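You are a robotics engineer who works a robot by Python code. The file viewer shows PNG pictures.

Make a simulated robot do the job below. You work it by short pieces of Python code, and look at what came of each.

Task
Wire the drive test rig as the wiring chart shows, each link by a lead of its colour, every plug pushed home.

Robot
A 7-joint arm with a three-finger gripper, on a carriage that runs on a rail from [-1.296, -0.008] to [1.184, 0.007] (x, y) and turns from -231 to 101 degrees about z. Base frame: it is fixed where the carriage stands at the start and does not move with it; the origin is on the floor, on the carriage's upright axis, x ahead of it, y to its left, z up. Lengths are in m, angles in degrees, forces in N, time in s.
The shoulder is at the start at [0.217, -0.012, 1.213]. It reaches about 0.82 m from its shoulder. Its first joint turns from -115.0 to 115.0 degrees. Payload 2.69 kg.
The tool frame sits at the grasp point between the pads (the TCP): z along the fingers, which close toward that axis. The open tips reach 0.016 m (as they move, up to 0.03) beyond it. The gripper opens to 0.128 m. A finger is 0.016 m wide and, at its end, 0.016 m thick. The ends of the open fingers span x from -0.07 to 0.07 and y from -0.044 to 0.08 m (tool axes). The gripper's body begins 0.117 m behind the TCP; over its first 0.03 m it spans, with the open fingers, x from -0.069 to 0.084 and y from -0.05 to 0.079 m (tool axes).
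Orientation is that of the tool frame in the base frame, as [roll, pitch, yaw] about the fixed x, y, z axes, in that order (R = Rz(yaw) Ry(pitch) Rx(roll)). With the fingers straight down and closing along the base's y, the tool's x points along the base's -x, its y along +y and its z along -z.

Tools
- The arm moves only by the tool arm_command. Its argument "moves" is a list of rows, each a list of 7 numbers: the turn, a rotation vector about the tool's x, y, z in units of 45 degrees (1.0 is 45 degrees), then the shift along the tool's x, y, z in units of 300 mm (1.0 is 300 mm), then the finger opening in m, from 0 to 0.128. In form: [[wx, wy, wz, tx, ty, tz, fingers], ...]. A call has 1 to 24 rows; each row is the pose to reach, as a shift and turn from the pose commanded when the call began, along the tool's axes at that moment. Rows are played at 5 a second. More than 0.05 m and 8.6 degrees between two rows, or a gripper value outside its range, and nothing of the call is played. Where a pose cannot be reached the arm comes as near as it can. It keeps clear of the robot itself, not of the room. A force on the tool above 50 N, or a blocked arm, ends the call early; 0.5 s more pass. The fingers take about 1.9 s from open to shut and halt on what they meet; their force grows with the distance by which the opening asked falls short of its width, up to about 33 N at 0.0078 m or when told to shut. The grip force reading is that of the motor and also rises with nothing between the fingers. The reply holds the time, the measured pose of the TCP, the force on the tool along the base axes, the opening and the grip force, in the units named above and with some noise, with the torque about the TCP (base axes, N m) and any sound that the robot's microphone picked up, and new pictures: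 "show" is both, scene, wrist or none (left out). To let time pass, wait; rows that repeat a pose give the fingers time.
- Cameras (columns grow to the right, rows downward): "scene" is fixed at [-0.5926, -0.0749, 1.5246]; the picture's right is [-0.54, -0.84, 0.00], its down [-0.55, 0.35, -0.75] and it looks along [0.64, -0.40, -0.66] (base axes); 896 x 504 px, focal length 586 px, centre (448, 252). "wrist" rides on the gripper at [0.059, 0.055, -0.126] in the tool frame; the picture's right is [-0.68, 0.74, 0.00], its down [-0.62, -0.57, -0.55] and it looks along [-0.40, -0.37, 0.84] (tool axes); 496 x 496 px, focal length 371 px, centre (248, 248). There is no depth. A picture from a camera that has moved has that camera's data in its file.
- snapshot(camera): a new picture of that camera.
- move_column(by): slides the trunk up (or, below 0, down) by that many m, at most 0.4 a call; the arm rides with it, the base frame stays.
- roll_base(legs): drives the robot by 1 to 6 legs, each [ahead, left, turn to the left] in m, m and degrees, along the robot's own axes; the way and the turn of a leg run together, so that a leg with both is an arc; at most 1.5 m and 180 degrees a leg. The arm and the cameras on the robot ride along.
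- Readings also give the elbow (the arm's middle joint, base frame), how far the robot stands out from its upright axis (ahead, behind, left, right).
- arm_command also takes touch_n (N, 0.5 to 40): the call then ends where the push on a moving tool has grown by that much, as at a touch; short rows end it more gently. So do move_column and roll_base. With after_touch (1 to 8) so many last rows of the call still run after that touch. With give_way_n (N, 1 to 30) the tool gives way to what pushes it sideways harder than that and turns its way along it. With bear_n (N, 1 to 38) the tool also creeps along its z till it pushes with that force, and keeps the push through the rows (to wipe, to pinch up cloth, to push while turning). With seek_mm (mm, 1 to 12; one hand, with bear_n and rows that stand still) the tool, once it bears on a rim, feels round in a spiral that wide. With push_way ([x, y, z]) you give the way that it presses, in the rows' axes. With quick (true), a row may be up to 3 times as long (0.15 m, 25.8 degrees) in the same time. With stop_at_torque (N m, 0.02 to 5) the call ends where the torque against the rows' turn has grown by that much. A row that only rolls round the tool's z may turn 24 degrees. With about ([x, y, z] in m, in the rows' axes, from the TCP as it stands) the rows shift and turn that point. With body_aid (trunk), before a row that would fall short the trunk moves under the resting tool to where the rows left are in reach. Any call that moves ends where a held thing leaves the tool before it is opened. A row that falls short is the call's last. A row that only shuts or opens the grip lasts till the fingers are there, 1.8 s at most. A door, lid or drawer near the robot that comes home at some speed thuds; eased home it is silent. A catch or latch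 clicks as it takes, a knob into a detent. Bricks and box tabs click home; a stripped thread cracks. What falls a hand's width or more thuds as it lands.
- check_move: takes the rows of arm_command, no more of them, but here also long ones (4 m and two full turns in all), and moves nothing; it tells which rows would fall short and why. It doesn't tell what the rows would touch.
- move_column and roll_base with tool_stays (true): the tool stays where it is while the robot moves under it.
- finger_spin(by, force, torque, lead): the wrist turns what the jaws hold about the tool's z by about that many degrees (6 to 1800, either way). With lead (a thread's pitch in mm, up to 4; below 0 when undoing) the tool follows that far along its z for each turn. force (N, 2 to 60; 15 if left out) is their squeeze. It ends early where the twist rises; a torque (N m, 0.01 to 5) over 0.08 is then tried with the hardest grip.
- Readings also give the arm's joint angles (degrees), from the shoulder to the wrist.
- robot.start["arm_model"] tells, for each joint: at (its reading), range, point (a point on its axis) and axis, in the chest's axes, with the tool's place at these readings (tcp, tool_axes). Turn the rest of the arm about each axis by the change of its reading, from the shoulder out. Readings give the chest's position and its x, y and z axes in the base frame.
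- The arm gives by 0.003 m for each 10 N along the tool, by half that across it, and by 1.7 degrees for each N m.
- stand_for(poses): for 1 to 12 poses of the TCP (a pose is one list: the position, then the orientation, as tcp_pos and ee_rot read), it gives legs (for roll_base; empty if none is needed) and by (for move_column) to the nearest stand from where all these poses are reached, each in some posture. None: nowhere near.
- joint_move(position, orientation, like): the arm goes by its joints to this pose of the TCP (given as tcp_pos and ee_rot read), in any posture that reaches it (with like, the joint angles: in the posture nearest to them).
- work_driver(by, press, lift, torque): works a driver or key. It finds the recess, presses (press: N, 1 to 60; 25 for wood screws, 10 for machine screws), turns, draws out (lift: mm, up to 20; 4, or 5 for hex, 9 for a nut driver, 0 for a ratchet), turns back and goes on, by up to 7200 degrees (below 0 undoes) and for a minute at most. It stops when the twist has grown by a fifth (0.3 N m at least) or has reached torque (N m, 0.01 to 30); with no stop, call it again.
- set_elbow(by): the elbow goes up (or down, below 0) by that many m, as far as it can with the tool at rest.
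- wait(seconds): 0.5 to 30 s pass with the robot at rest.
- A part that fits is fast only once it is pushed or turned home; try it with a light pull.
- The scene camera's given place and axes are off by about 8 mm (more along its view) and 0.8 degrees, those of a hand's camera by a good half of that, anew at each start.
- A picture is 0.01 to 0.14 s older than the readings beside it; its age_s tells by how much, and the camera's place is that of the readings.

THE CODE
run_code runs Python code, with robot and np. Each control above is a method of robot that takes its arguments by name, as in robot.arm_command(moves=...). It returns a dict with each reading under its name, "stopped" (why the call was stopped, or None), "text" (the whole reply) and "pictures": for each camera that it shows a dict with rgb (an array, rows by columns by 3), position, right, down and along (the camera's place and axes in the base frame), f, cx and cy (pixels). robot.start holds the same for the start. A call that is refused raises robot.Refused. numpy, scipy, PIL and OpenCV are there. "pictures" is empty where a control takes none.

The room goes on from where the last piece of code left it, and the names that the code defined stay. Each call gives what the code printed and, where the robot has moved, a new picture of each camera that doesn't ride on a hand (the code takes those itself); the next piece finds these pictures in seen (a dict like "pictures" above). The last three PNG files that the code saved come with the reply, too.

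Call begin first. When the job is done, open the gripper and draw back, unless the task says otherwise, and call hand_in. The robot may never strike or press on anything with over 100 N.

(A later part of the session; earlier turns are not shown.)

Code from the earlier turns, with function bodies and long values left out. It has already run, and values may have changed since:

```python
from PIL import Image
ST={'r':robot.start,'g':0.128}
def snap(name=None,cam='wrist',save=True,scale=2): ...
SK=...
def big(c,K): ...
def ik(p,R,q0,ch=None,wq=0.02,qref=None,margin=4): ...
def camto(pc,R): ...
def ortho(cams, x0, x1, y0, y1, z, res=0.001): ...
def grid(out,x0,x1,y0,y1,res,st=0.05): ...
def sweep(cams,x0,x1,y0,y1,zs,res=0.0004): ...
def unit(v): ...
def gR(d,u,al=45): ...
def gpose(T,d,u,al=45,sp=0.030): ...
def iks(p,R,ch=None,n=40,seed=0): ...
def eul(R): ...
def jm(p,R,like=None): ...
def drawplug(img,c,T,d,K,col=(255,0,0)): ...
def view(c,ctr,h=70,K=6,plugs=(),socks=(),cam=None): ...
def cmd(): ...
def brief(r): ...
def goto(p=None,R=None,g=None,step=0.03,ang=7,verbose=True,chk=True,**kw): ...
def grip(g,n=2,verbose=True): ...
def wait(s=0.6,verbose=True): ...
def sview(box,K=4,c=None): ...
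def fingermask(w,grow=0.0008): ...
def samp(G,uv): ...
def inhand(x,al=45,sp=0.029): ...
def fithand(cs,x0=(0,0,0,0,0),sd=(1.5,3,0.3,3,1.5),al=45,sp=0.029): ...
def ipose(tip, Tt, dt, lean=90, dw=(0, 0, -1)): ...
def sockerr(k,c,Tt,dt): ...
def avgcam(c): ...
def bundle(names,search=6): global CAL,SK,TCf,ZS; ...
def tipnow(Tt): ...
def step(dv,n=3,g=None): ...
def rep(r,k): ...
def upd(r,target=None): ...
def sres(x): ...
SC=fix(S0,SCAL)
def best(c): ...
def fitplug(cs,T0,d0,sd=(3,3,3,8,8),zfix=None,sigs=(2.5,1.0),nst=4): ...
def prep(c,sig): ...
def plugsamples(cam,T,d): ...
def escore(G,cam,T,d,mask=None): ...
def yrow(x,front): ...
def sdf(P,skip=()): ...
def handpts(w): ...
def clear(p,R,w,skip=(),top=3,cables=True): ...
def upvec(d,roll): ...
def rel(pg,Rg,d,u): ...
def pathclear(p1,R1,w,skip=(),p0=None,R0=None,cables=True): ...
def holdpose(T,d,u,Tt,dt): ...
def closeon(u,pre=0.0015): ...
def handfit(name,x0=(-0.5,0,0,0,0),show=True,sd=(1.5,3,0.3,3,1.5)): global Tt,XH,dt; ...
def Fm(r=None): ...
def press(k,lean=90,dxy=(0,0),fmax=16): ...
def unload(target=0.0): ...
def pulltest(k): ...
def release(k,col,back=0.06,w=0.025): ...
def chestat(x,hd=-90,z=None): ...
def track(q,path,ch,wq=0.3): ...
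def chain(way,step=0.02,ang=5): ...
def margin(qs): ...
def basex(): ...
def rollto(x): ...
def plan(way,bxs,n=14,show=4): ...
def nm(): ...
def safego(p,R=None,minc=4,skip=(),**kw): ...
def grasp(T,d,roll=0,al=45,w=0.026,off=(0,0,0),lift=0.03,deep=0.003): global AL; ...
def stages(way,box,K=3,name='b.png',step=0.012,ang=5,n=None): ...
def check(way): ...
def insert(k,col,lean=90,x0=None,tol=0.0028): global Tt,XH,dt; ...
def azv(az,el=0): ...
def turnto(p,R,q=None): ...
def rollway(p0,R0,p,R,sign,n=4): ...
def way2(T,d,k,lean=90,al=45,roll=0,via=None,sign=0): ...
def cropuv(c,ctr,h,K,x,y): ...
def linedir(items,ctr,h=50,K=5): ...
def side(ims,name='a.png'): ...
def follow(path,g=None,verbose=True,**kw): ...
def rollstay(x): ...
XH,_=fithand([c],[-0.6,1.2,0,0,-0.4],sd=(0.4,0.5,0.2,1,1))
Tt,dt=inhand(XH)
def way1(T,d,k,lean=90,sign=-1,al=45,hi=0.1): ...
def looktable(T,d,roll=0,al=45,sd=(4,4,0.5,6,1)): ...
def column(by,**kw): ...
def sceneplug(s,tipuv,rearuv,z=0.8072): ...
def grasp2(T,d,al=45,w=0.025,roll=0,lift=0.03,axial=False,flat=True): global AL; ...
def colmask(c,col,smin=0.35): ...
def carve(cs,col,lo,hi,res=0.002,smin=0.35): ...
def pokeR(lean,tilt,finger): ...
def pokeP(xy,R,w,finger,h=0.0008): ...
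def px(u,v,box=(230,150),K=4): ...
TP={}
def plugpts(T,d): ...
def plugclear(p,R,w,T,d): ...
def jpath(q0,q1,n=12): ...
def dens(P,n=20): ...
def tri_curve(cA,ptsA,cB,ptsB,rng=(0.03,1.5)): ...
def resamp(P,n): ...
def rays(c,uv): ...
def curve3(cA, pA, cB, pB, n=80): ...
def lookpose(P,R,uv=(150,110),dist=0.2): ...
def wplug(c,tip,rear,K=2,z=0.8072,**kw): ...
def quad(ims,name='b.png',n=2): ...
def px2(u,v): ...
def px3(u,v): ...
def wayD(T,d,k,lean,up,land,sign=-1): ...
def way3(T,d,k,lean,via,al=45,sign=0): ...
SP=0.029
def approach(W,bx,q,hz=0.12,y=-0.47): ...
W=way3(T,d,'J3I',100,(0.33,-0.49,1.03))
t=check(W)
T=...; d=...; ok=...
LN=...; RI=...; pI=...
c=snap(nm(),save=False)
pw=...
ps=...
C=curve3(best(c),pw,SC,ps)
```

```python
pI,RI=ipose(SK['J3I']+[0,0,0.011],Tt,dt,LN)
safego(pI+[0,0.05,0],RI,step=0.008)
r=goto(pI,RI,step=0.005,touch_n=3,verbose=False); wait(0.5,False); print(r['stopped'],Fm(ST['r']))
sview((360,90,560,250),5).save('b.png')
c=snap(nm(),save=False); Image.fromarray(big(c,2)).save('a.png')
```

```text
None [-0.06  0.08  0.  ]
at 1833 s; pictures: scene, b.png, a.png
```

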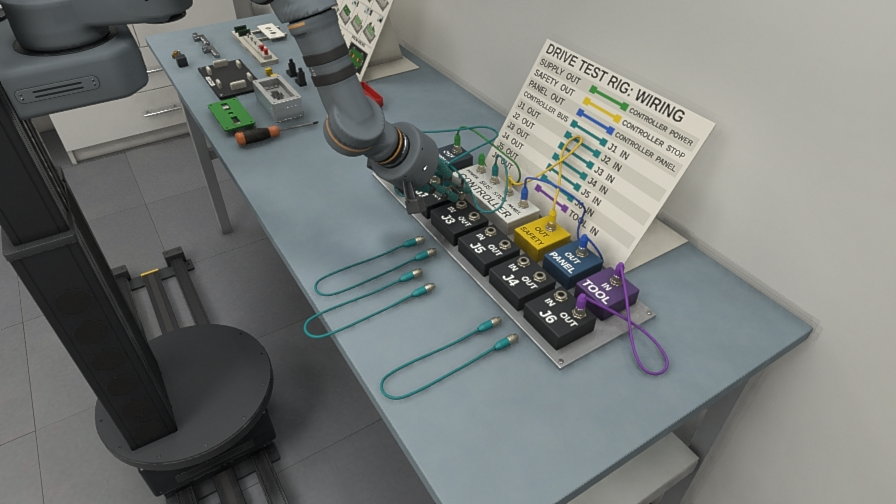

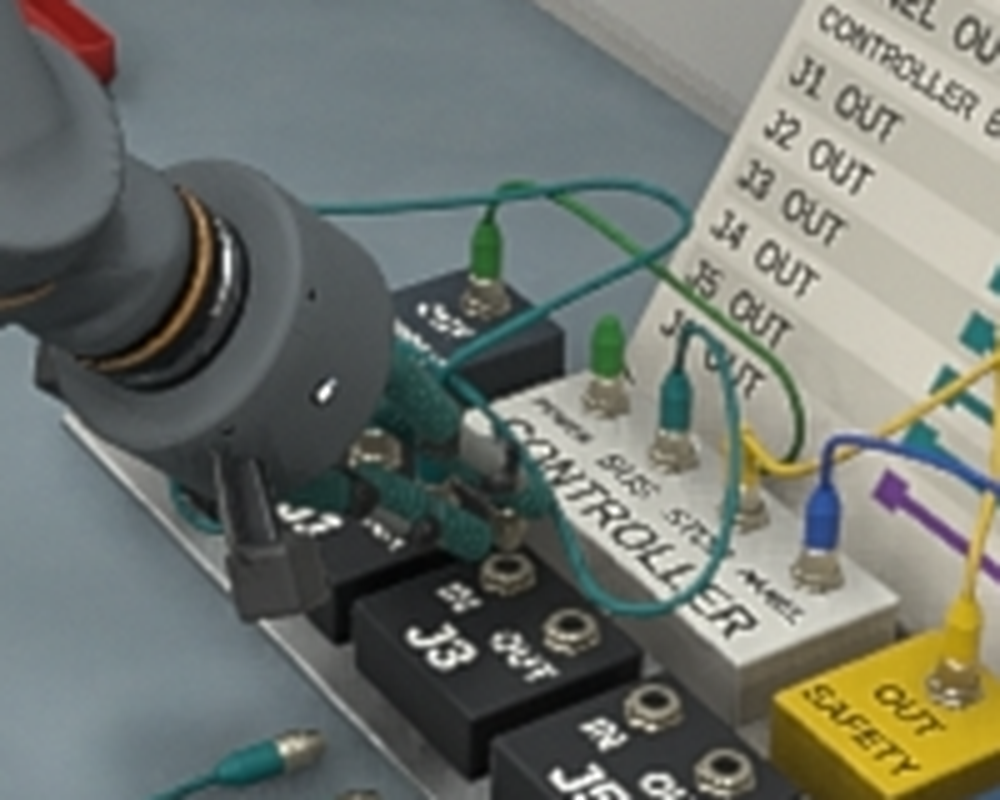

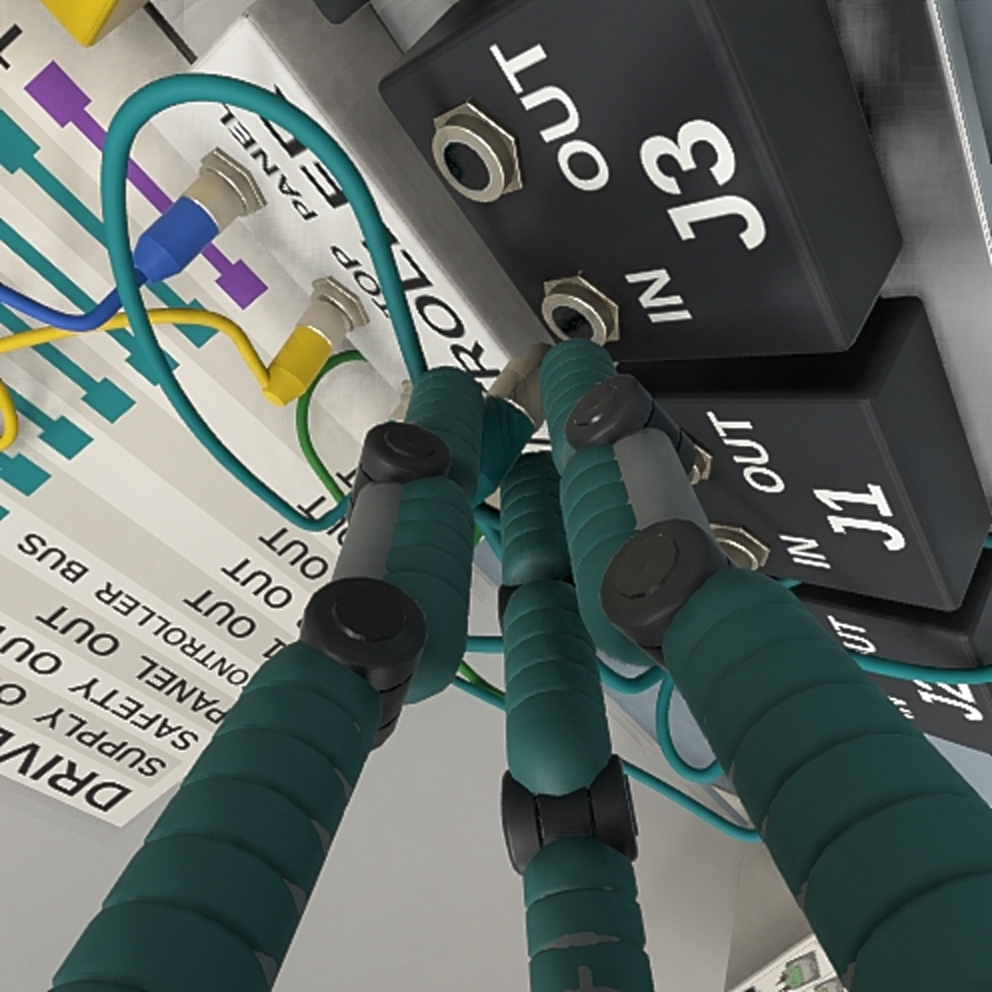

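```python
ok=insert('J3I','teal',lean=LN); print(ok, Fm(ST['r']))
s=snap(nm(),'scene',save=False)
sview((360,90,560,250),5,s).save('b.png')
c=snap(nm(),save=False); Image.fromarray(big(c,2)).save('c.png')
```

```text
inhand [-1.7  -1.39  0.04  1.21 -0.14] 100 w 0.0168
sock None
J3I OK -0.9:0.3(0.1,0.3) 1.4:1.1(0.2,-0.1) 0.7:2.6(0.1,-0.3) 1.1:3.7(-0.1,-0.5) 1.4:5.4(0.1,-0.1) 3.4:7.4(0.7,-0.2) 3.6:9.4(1.0,-0.3) 3.7:11.6(0.9,-0.4) heard: snap 7.9:9.2(1.5,-1.2) 7.4:10.7(0.9,-0.8) 7.6:12.7(1.3,-0.3) 7.7:15.4(1.5,-0.8)
pull [-0.   0.2 -3.1] rise mm -0.1 depth 7.6 [ 0.1 -0.6  0.4]
True [-0.9 -0.3 -0.2]
at 1862 s; pictures: scene, a.png, b.png, c.png
```

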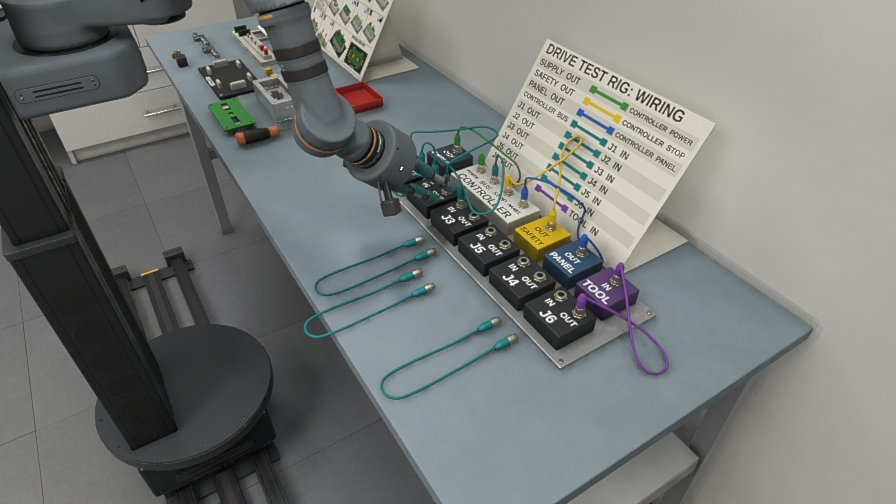

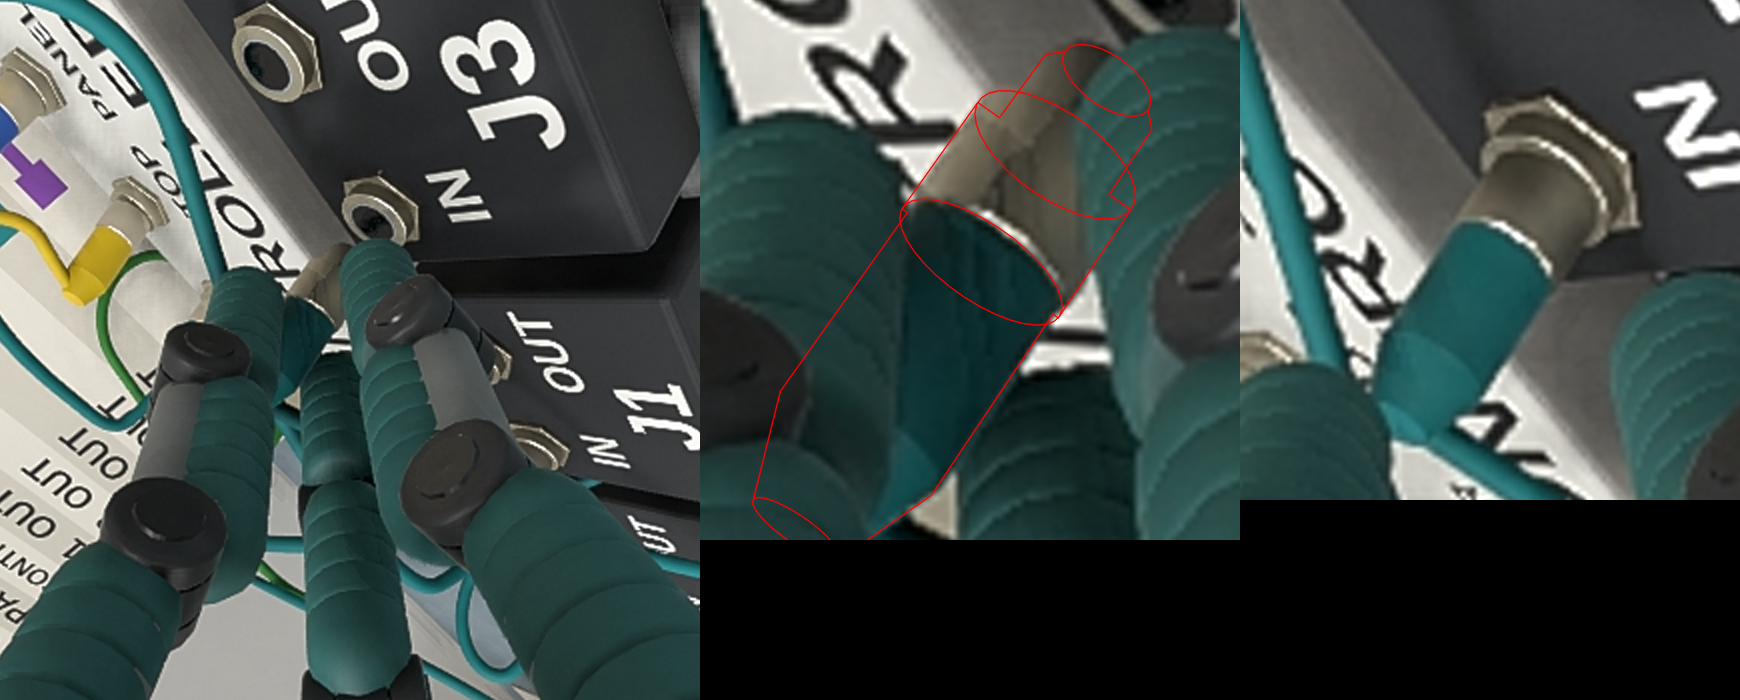

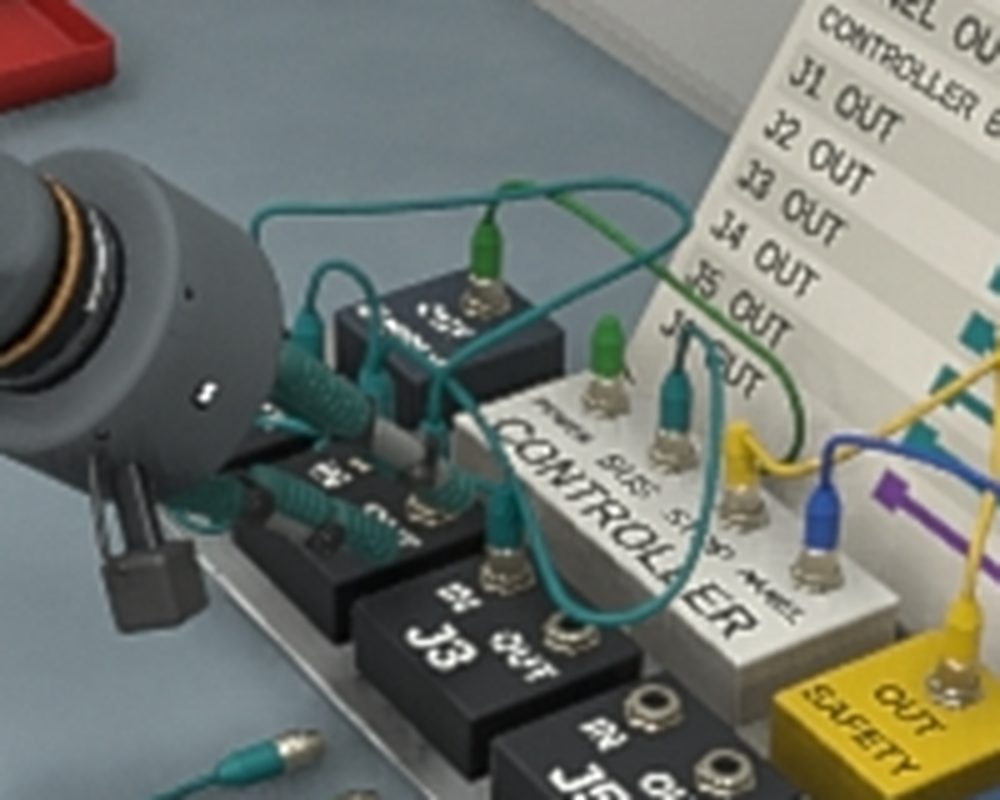

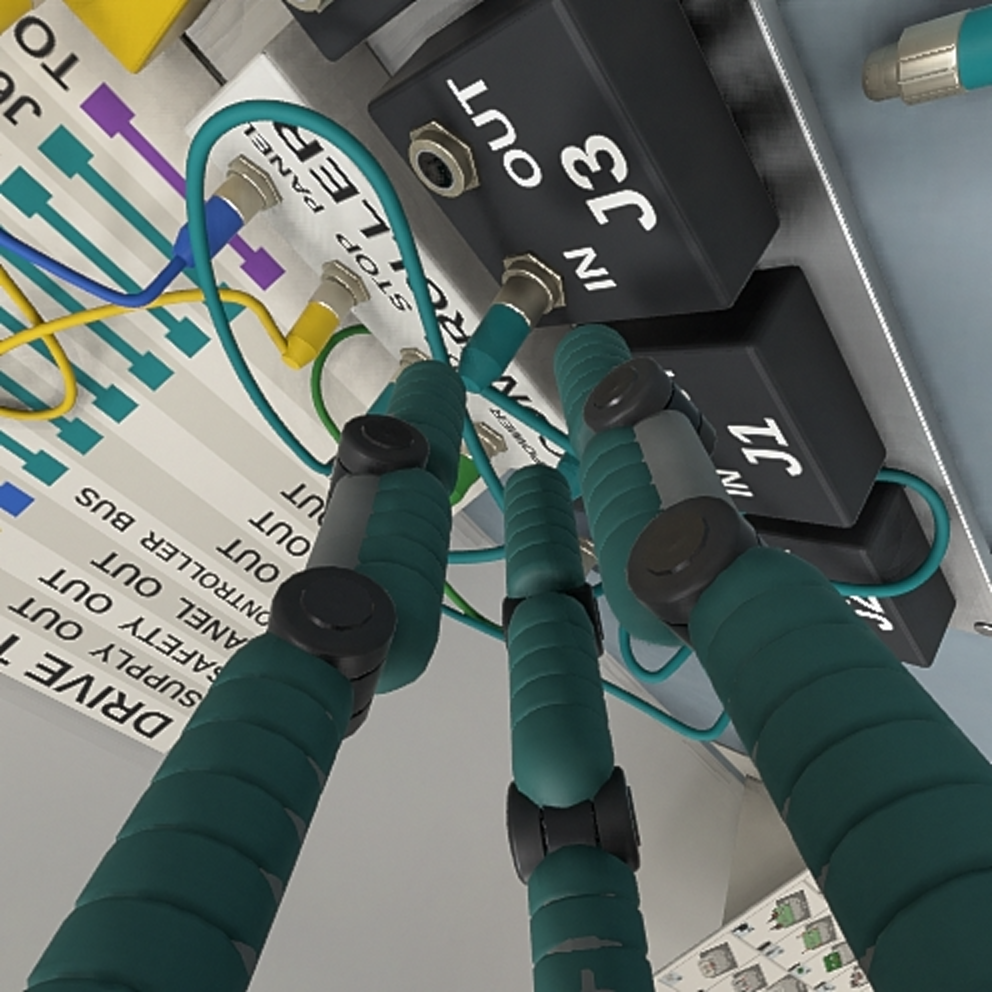

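```python
safego(cmd()[0]+[0,0.03,0.03],step=0.01,touch_n=3); safego(cmd()[0]+[0,0.0,0.08],step=0.02)
s=snap(nm(),'scene',save=False)
T,d=fitplug([s],*TP['T4a'],sd=(3,3,0.3,5,0.7),sigs=(1.5,0.8)); T=T+[-0.0025,0,0]
pg,Rg=gpose(T,d,upvec(d,0),45,SP)
for k in('T5b','T4b'): print(k,plugclear(pg,Rg,0.025,TP[k][0]+[-0.0025,0,0],TP[k][1]))
W=wayD(T,d,'J3O',65,(0.29,-0.43),(0.36,-0.36)); bx,q=plan(W,[0.55,0.6,0.65,0.7],n=14)
okp=approach(W,bx,q,hz=0.1)
T,d=looktable(T,d,sd=(2.5,2.5,0.3,4,0.7))
```

```text
fit [ 0.1169 -0.5018  0.8071] [ 0.0287 -0.9996 -0.0018] az -88.4 el -0.1 [-0.1  1.2 -0.  -1.3 -0.1] 124
T5b (np.float64(6.1), 'Ckn')
T4b (np.float64(12.8), 'Bf')
plan 11 0.65 [  44.   34.   62.   79. -100.  -59.  158.] [ 64.  12.  33.  22.  56. 106.  16.] 6
plan 7 0.65 [  42.   37.   63.   78. -101.  -60.  159.] [ 65.   8.  35.  25.  55. 105.  15.] 6
plan 5 0.6 [ 35.  44.  57.  92. -96. -56. 147.] [ 71.   6.  29.  14.  57. 108.  27.] 6
plan 2 0.6 [ 33.  47.  58.  91. -97. -57. 148.] [ 67.   3.  30.  17.  57. 108.  26.] 6
base [0.65, 0.0054, -90.1] [0.255, -0.4681, 1.1203] None
joint path (208.7, 'skJ3I', 'Btip') zmin 1.09 ymin -0.47
t 1874.9 p [0.1124, -0.4616, 1.0918] rot [135.1, -0.1, 1.7] F [-0.4, 0.1, 0.7] T [0.01, -0.01, 0.0] w 0.0597 gf 0.2
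[50.3, 24.9, 47.7, 83.2, -104.9, -63.8, 172.4]
every row is in reach
fit [ 0.1145 -0.5029  0.8071] [-0.0114 -0.9999 -0.003 ] az -90.7 el -0.2 [ 1.1 -0.9 -0.   2.3 -0.1] 143
fit [ 0.1143 -0.5027  0.8071] [-0.012  -0.9999 -0.0035] az -90.7 el -0.2 [-0.2  0.2 -0.   0.  -0. ] 122
at 1880 s; pictures: scene, a.png
```

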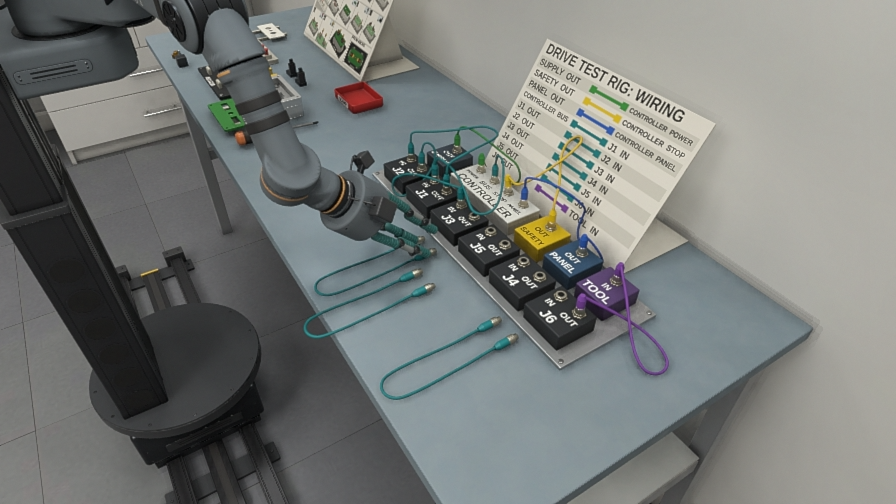

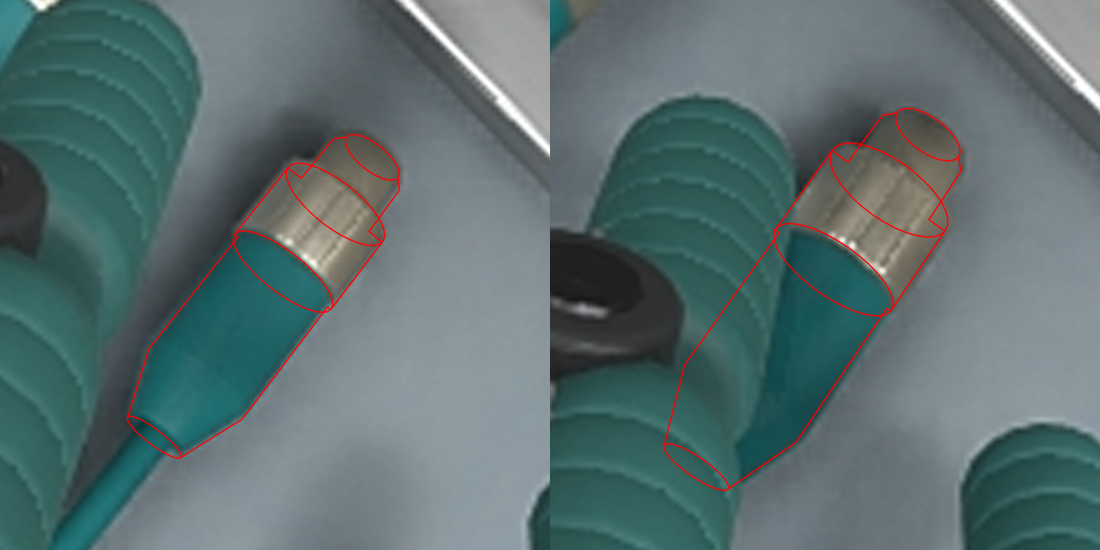

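```python
ok,T,d=grasp2(T,d); print(ok)
if ok:
    LN=60; pI,RI=ipose(SK['J3O']+[0,0,0.02],Tt,dt,LN)
    p0,R0=cmd(); a=np.array([0.25,-0.44,1.05])
    way=[(np.array([0.16,-0.45,0.92]),R0),(np.array([0.21,-0.44,0.99]),R0),(a,R0)]+rollway(a,R0,np.array([0.30,-0.42,1.10]),RI,-1,2)+[(np.array([0.32,-0.42,1.21]),RI)]
    stages(way,(250,20,490,300),2)
    print(Fm(ST['r']),ST['r']['joint angles'])
```

```text
fit [ 0.1156 -0.5023  0.8071] [ 0.0099 -1.     -0.0015] az -89.4 el -0.1 [-0.4 -0.9 -0.  -1.3 -0.1] 111
cage [6.  1.2 0.7] moved 0.8 mm 1.3 deg
  touch: stopped in row 5: the force on the tool changed by as much a [0.1162, -0.4614, 0.8318]
t 1892.0 p [0.115, -0.4622, 0.8312] rot [134.8, 0.4, -0.6] F [0.98, -0.42, 2.48] T [-0.03, -0.06, -0.03] w 0.0168 gf 25.2
rel [ 0.9 -0.7  1.4] [0.3 0.1 0.2]
inhand [-1.3   0.18  0.02  0.68 -0.95] 107 w 0.0168
True
[-0.08  0.29 -0.63] [-9.2, 90.9, 3.6, 124.7, -104.3, -45.2, 0.7]
at 1916 s; pictures: scene, a.png, b.png
```

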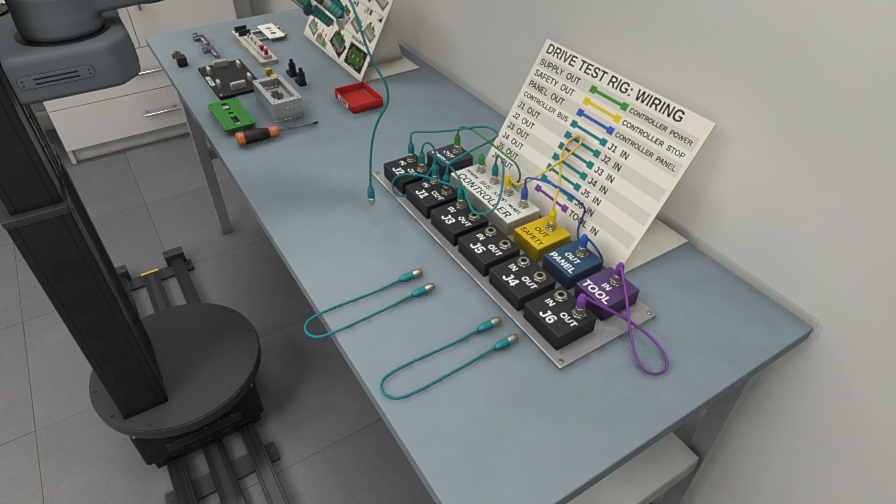

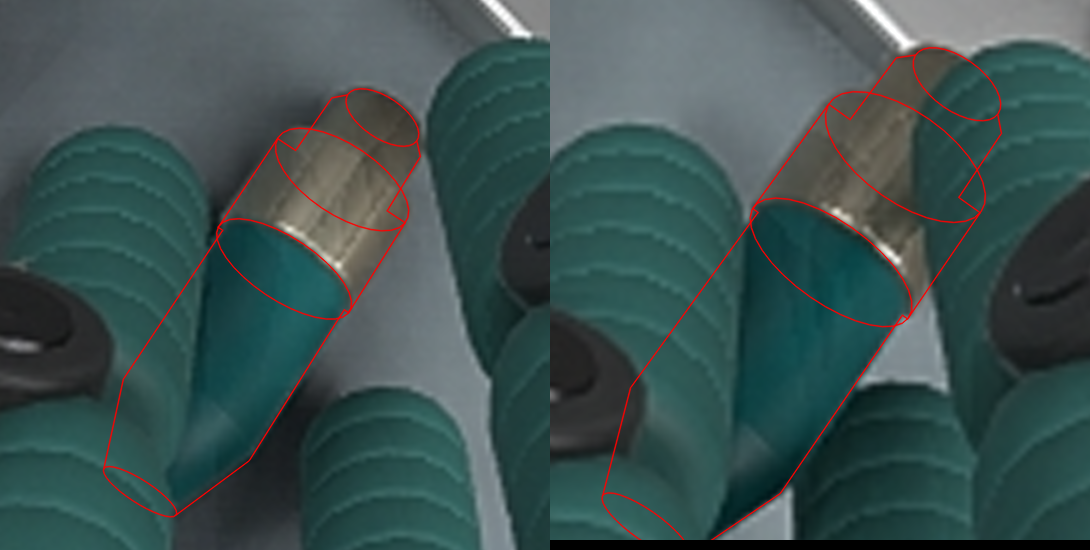

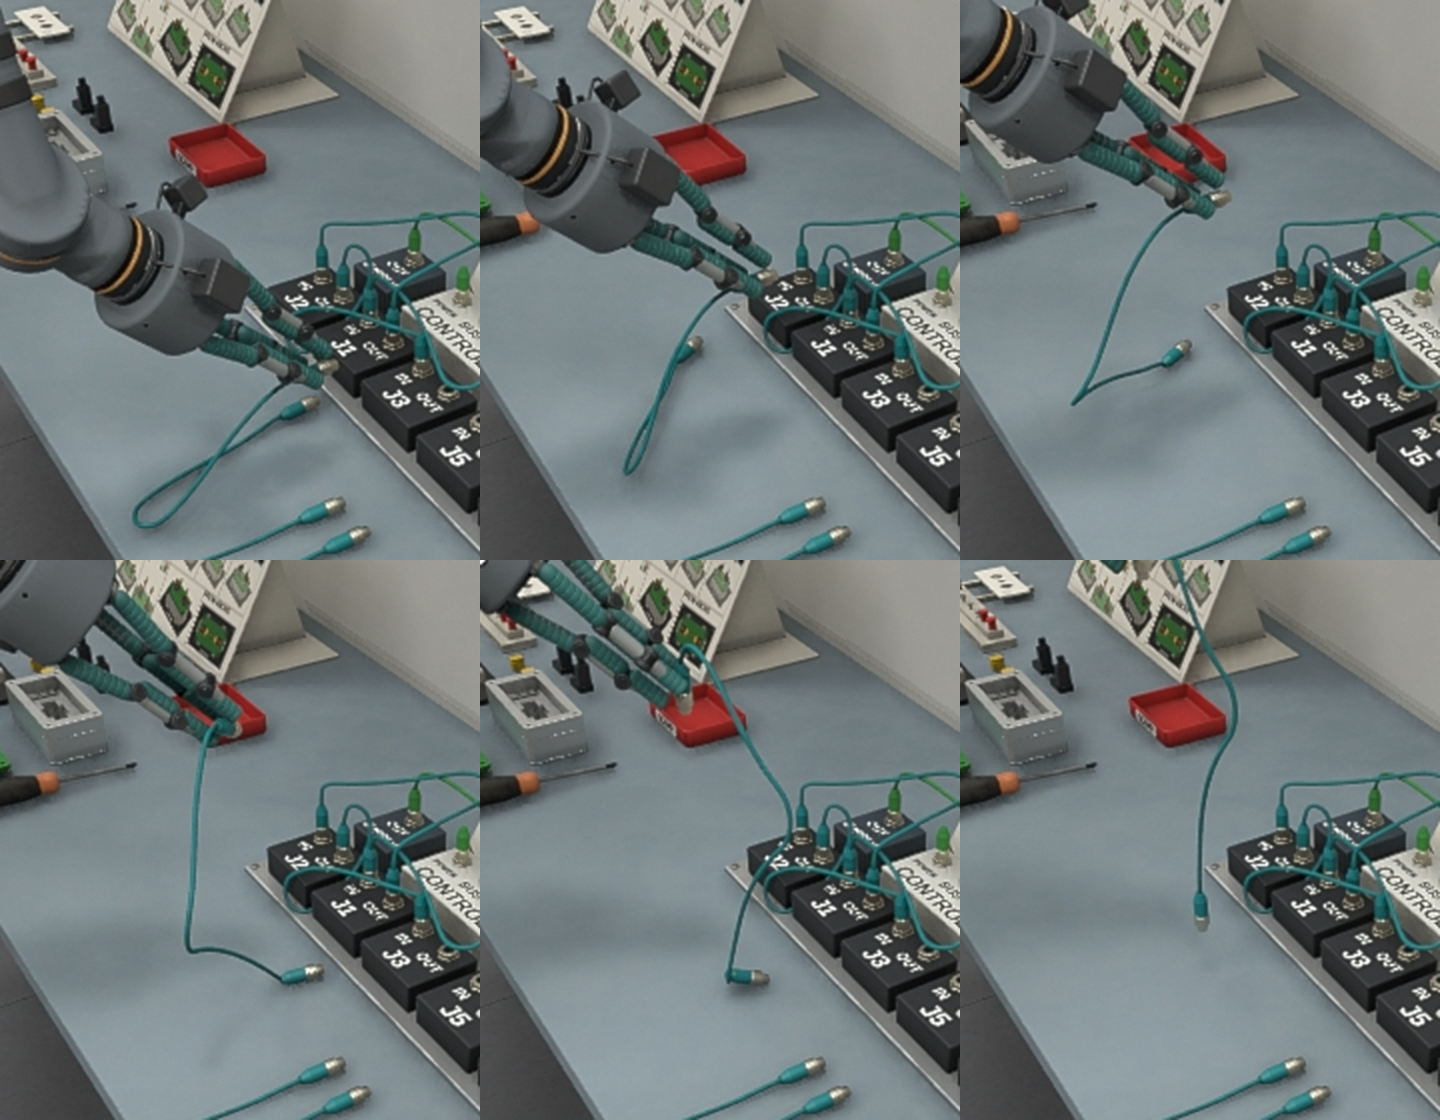

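```python
LN=75; pI,RI=ipose(SK['J3O']+[0,0,0.011],Tt,dt,LN)
way=[(np.array(p),RI) for p in [(0.335,-0.345,1.19),(0.335,-0.345,1.163),(0.31,-0.37,1.13),(0.28,-0.40,1.08),(0.235,-0.43,1.02),(0.18,-0.47,0.96)]]
print(check(way+[(pI,RI)]))
stages(way,(280,70,520,300),2,step=0.008)
print(Fm(ST['r']),ST['r']['joint angles'])
```

```text
every row is in reach
[-0.25 -0.07 -0.25] [6.4, 74.1, 60.7, 92.1, -82.8, -47.6, -39.1]
at 1936 s; pictures: scene, b.png
```

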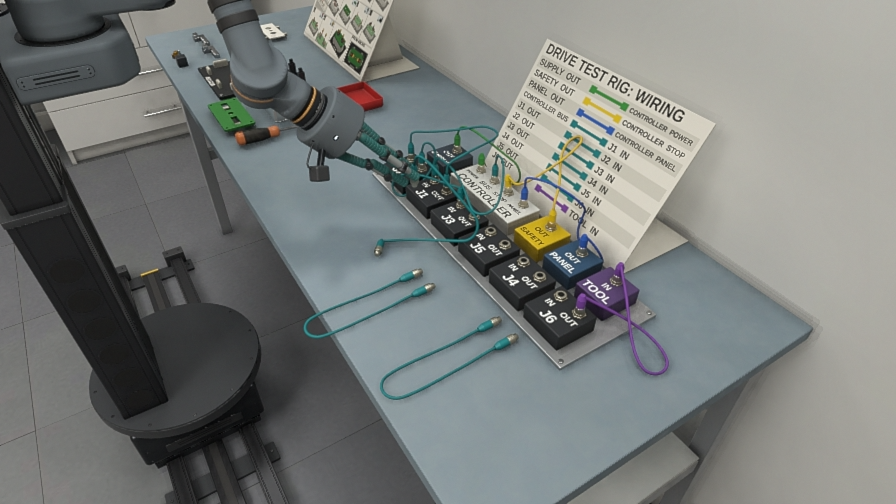

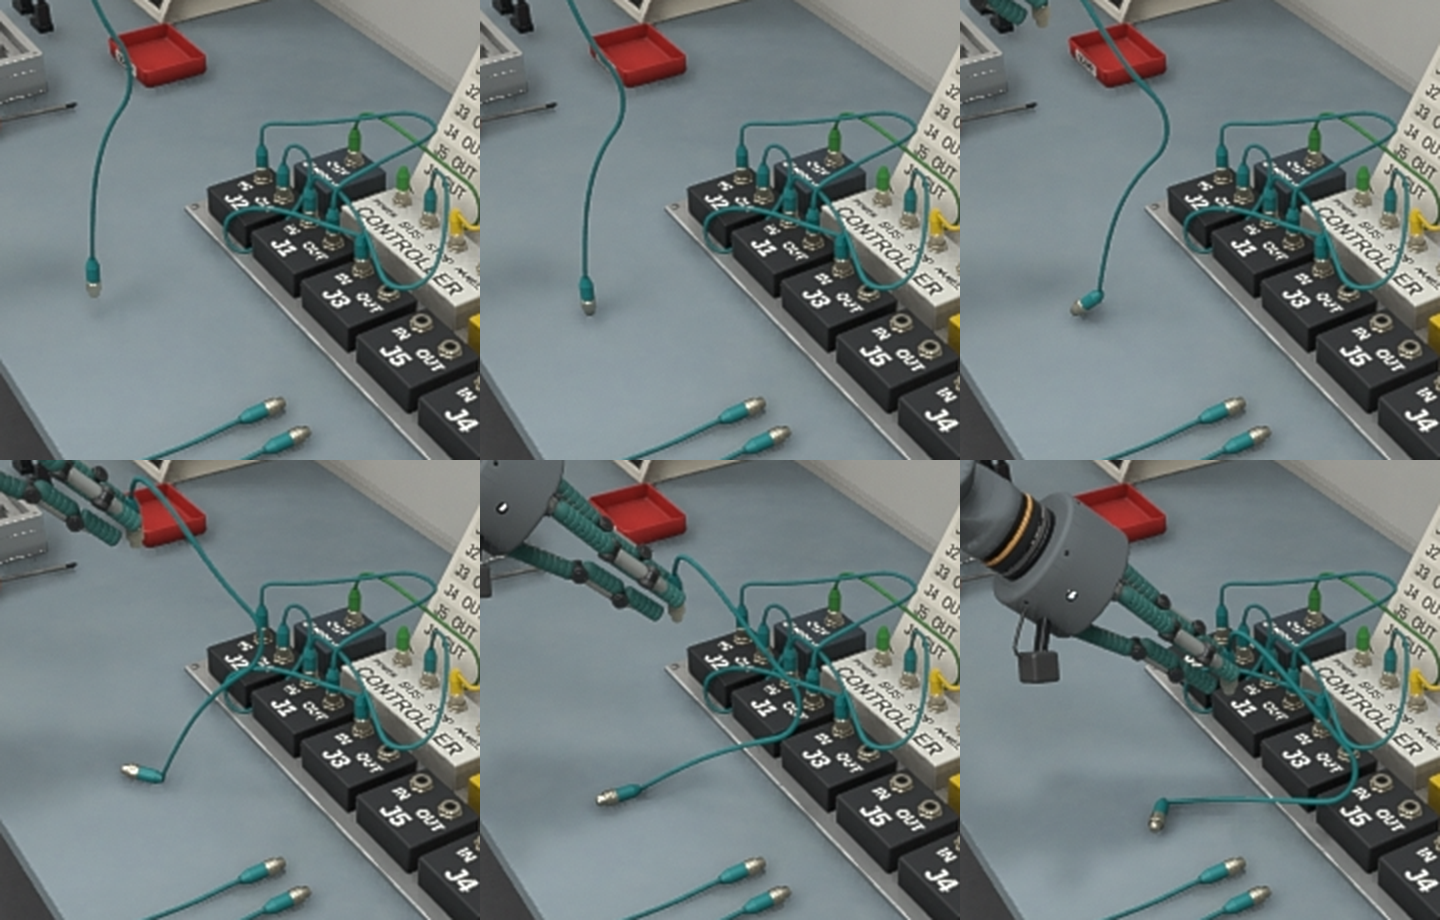

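```python
_,R5=ipose(SK['J3O'],Tt,dt,45)
way=[(np.array([0.22,-0.44,0.99]),RI),(np.array([0.22,-0.45,0.98]),R5),(np.array([0.19,-0.47,0.92]),R5)]
print(check(way))
stages(way,(300,110,540,320),3,step=0.008,ang=3)
print(Fm(ST['r']),ST['r']['joint angles'])
```

```text
every row is in reach
[ 0.11  0.06 -0.68] [-22.2, 93.4, 66.9, 91.4, -35.2, -32.3, -62.2]
at 1947 s; pictures: scene, b.png
```

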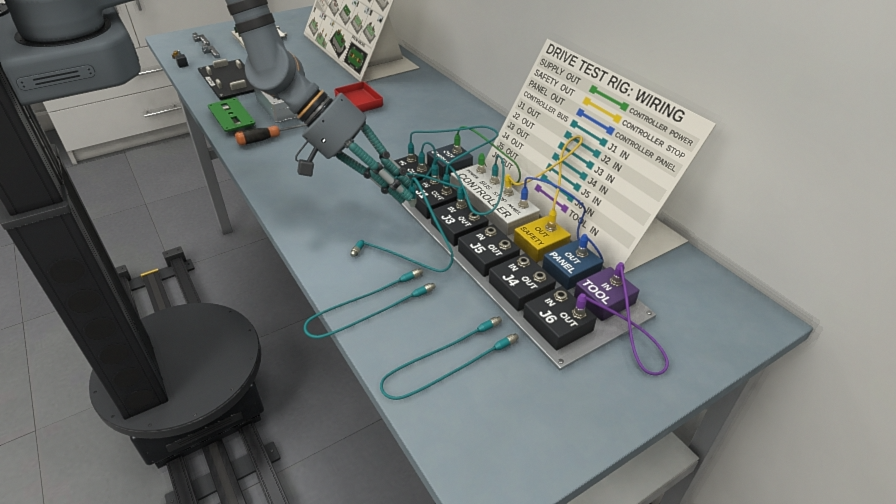

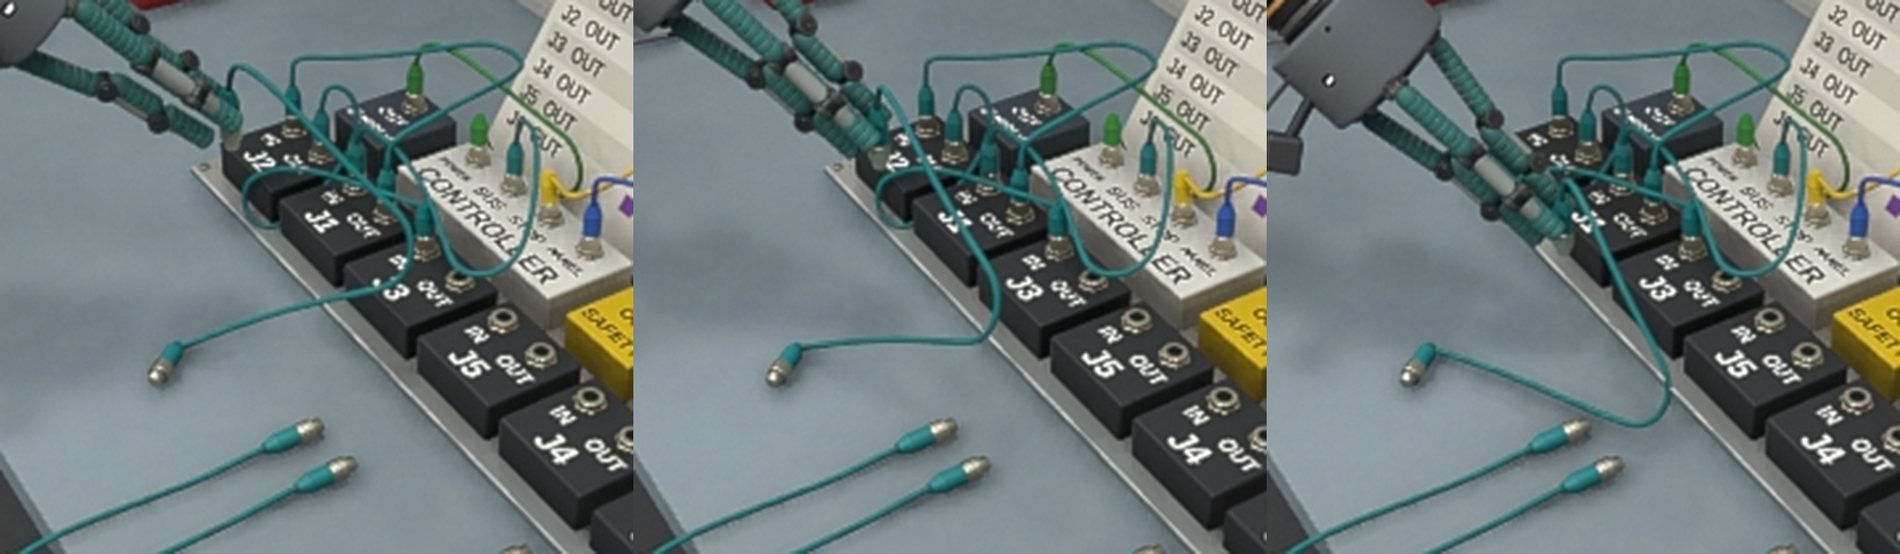

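```python
LN=80; pI,RI=ipose(SK['J3O']+[0,0,0.011],Tt,dt,LN)
print(clear(pI-[0,0,0.019],RI,0.025,(),4,False))
pa,Ra=ipose(SK['J3O']+[0.02,0.07,0.013],Tt,dt,50)
pb,Rb=ipose(SK['J3O']+[0.0,0.035,0.011],Tt,dt,65)
stages([(pa,Ra),(pb,Rb),(pI,RI)],(330,130,550,320),3,step=0.006,ang=3)
print(Fm(ST['r']),ST['r']['joint angles'])
c=snap(nm(),save=False); Image.fromarray(big(c,2)).save('a.png')
```

```text
[(-0.8, 'J3', 'Atip'), (6.4, 'skJ3O', 'Atip'), (10.2, 'skJ3I', 'Cf'), (25.6, 'J5', 'Btip')]
[ 0.21  0.42 -0.41] [29.5, 36.5, 76.7, 69.7, -84.1, -42.7, -30.2]
at 1958 s; pictures: scene, b.png, a.png
```

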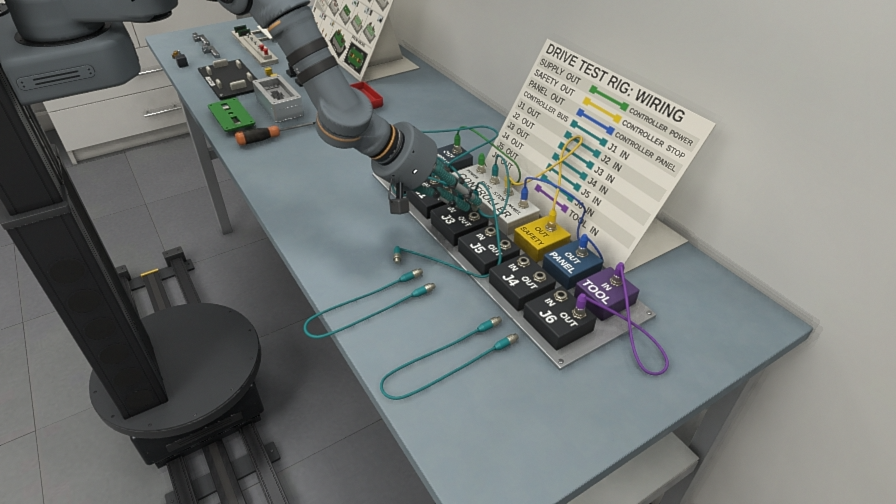

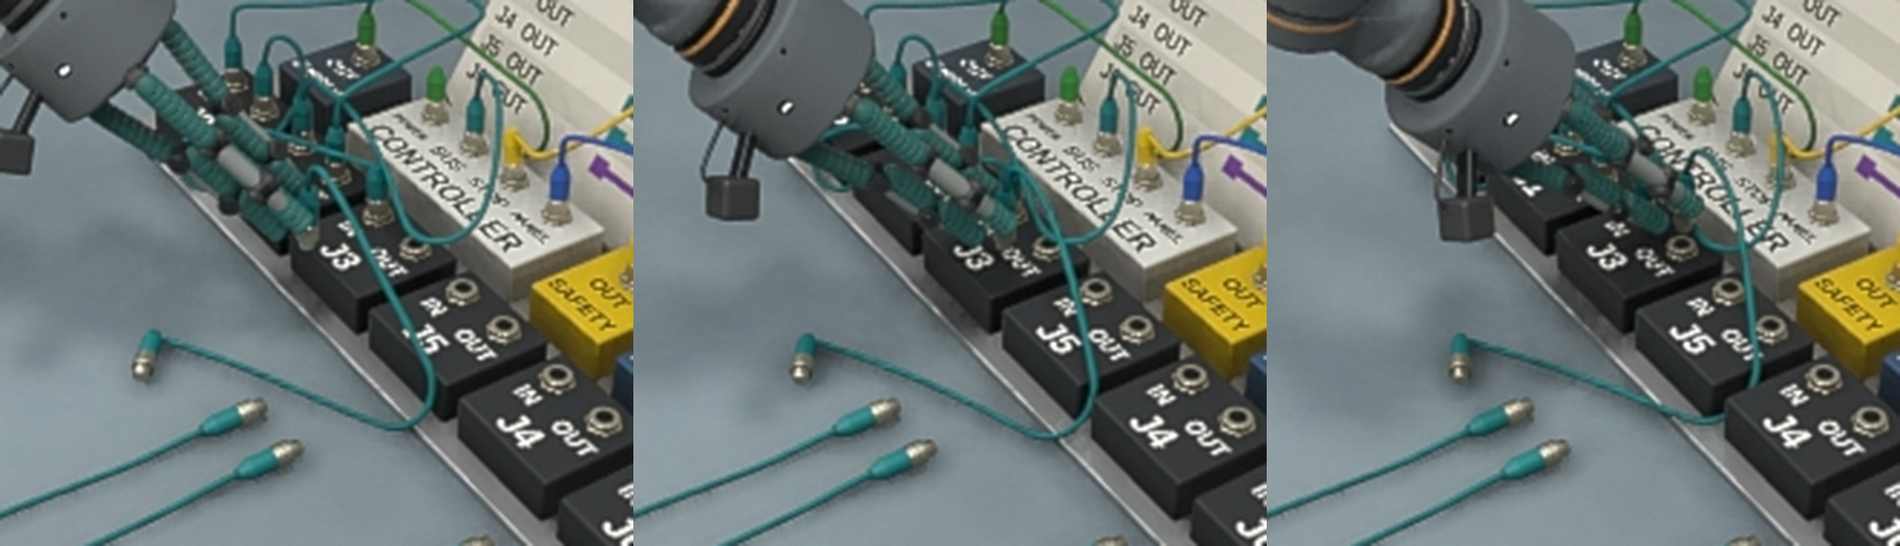

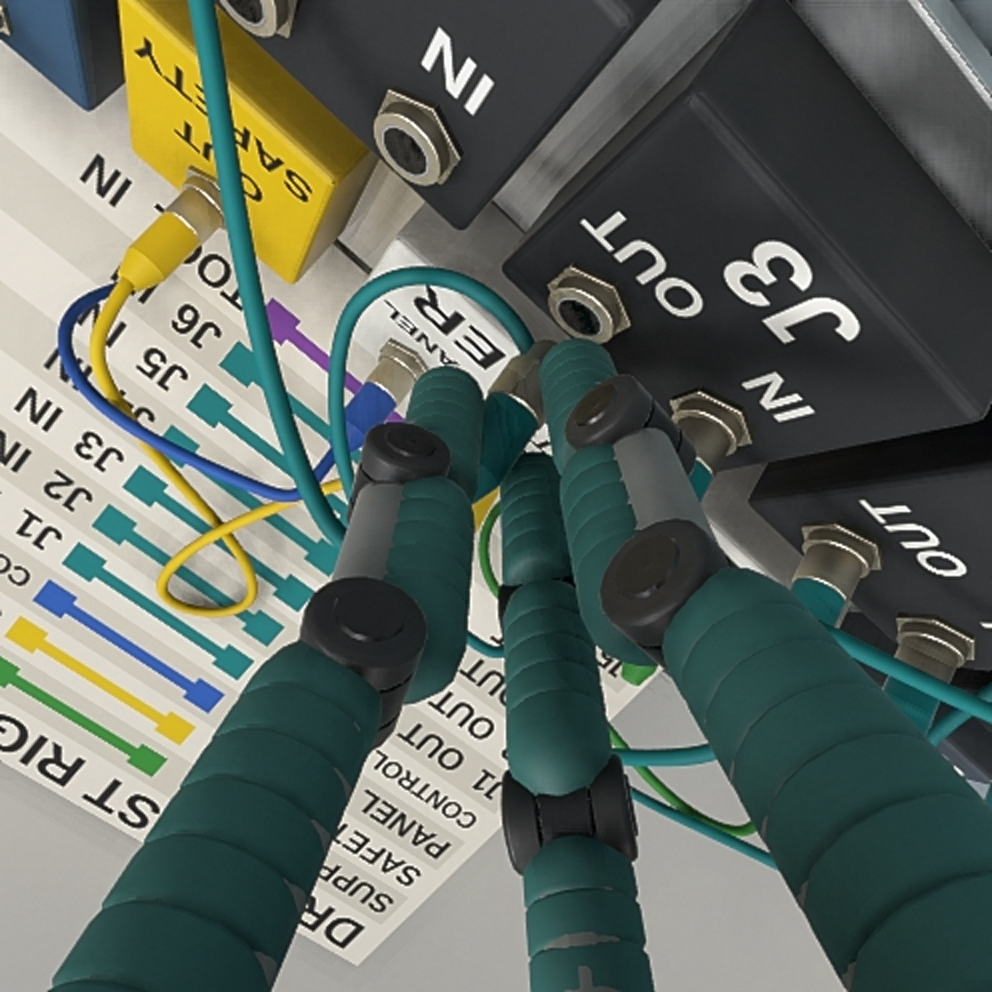

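```python
s=snap(nm(),'scene',save=False)
sview((450,185,510,235),14,s).save('b.png'); view(c,tipnow(Tt),h=60,K=7).save('a.png')
```

```text
at 1960 s; pictures: b.png, a.png
```

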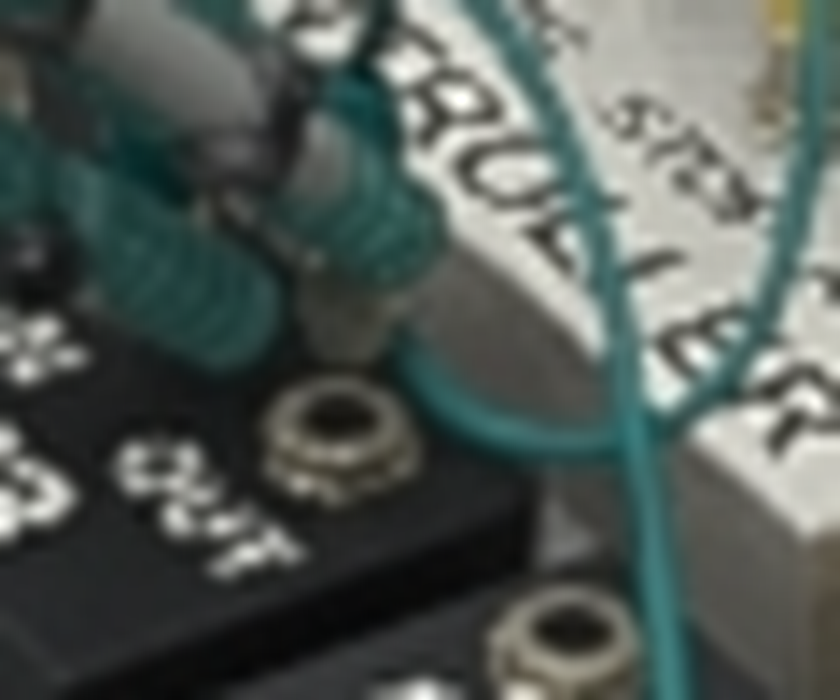

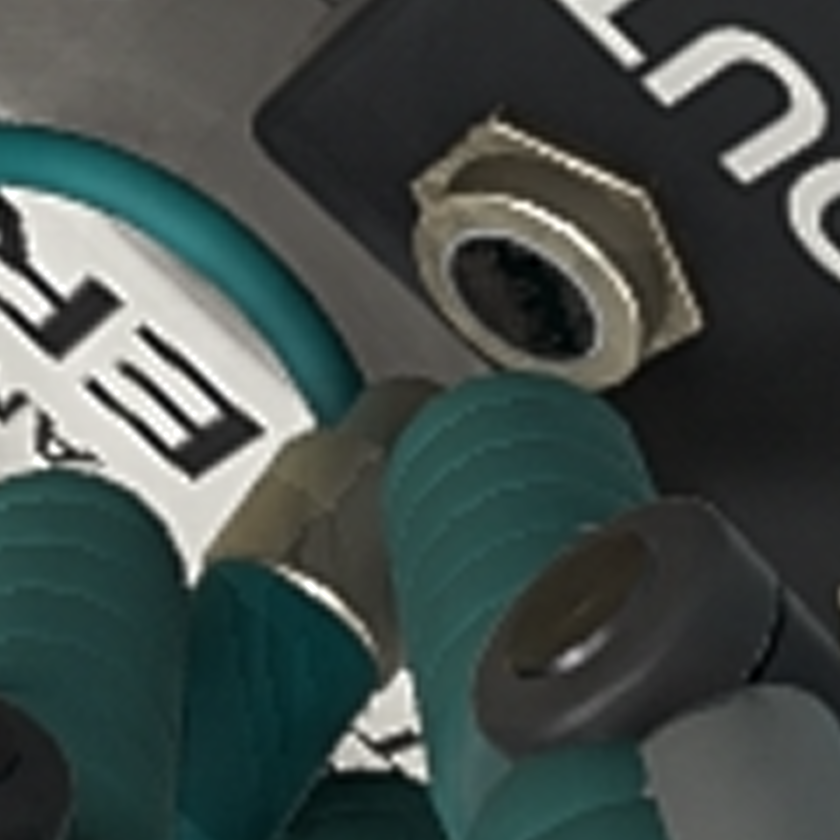

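```python
v=handfit(nm(),[XH[0],XH[1],0,0,XH[4]*0.7],sd=(1.2,3,0.3,2,1.5))
pI,RI=ipose(SK['J3O']+[0,0,0.003],Tt,dt,LN)
goto(cmd()[0]+[0,0.025,0],step=0.005,verbose=False)
goto(pI+[0,0.025,0],RI,step=0.003,touch_n=3,verbose=False); wait(0.5,False); print((tipnow(Tt)-SK['J3O']).round(4))
i1=sview((450,185,510,235),12)
r=goto(pI,RI,step=0.003,touch_n=3,verbose=False); wait(0.5,False); print(r['stopped'],(tipnow(Tt)-SK['J3O']).round(4))
side([i1,sview((450,185,510,235),12)],'b.png')
c=snap(nm(),save=False); view(c,tipnow(Tt),h=60,K=7).save('a.png')
```

```text
inhand [-1.61 -0.04  0.04  1.39 -0.76] 107 w 0.0168
[0.0013 0.0246 0.0023]
None [-0.0006 -0.0007  0.0028]
at 1971 s; pictures: scene, b.png, a.png
```

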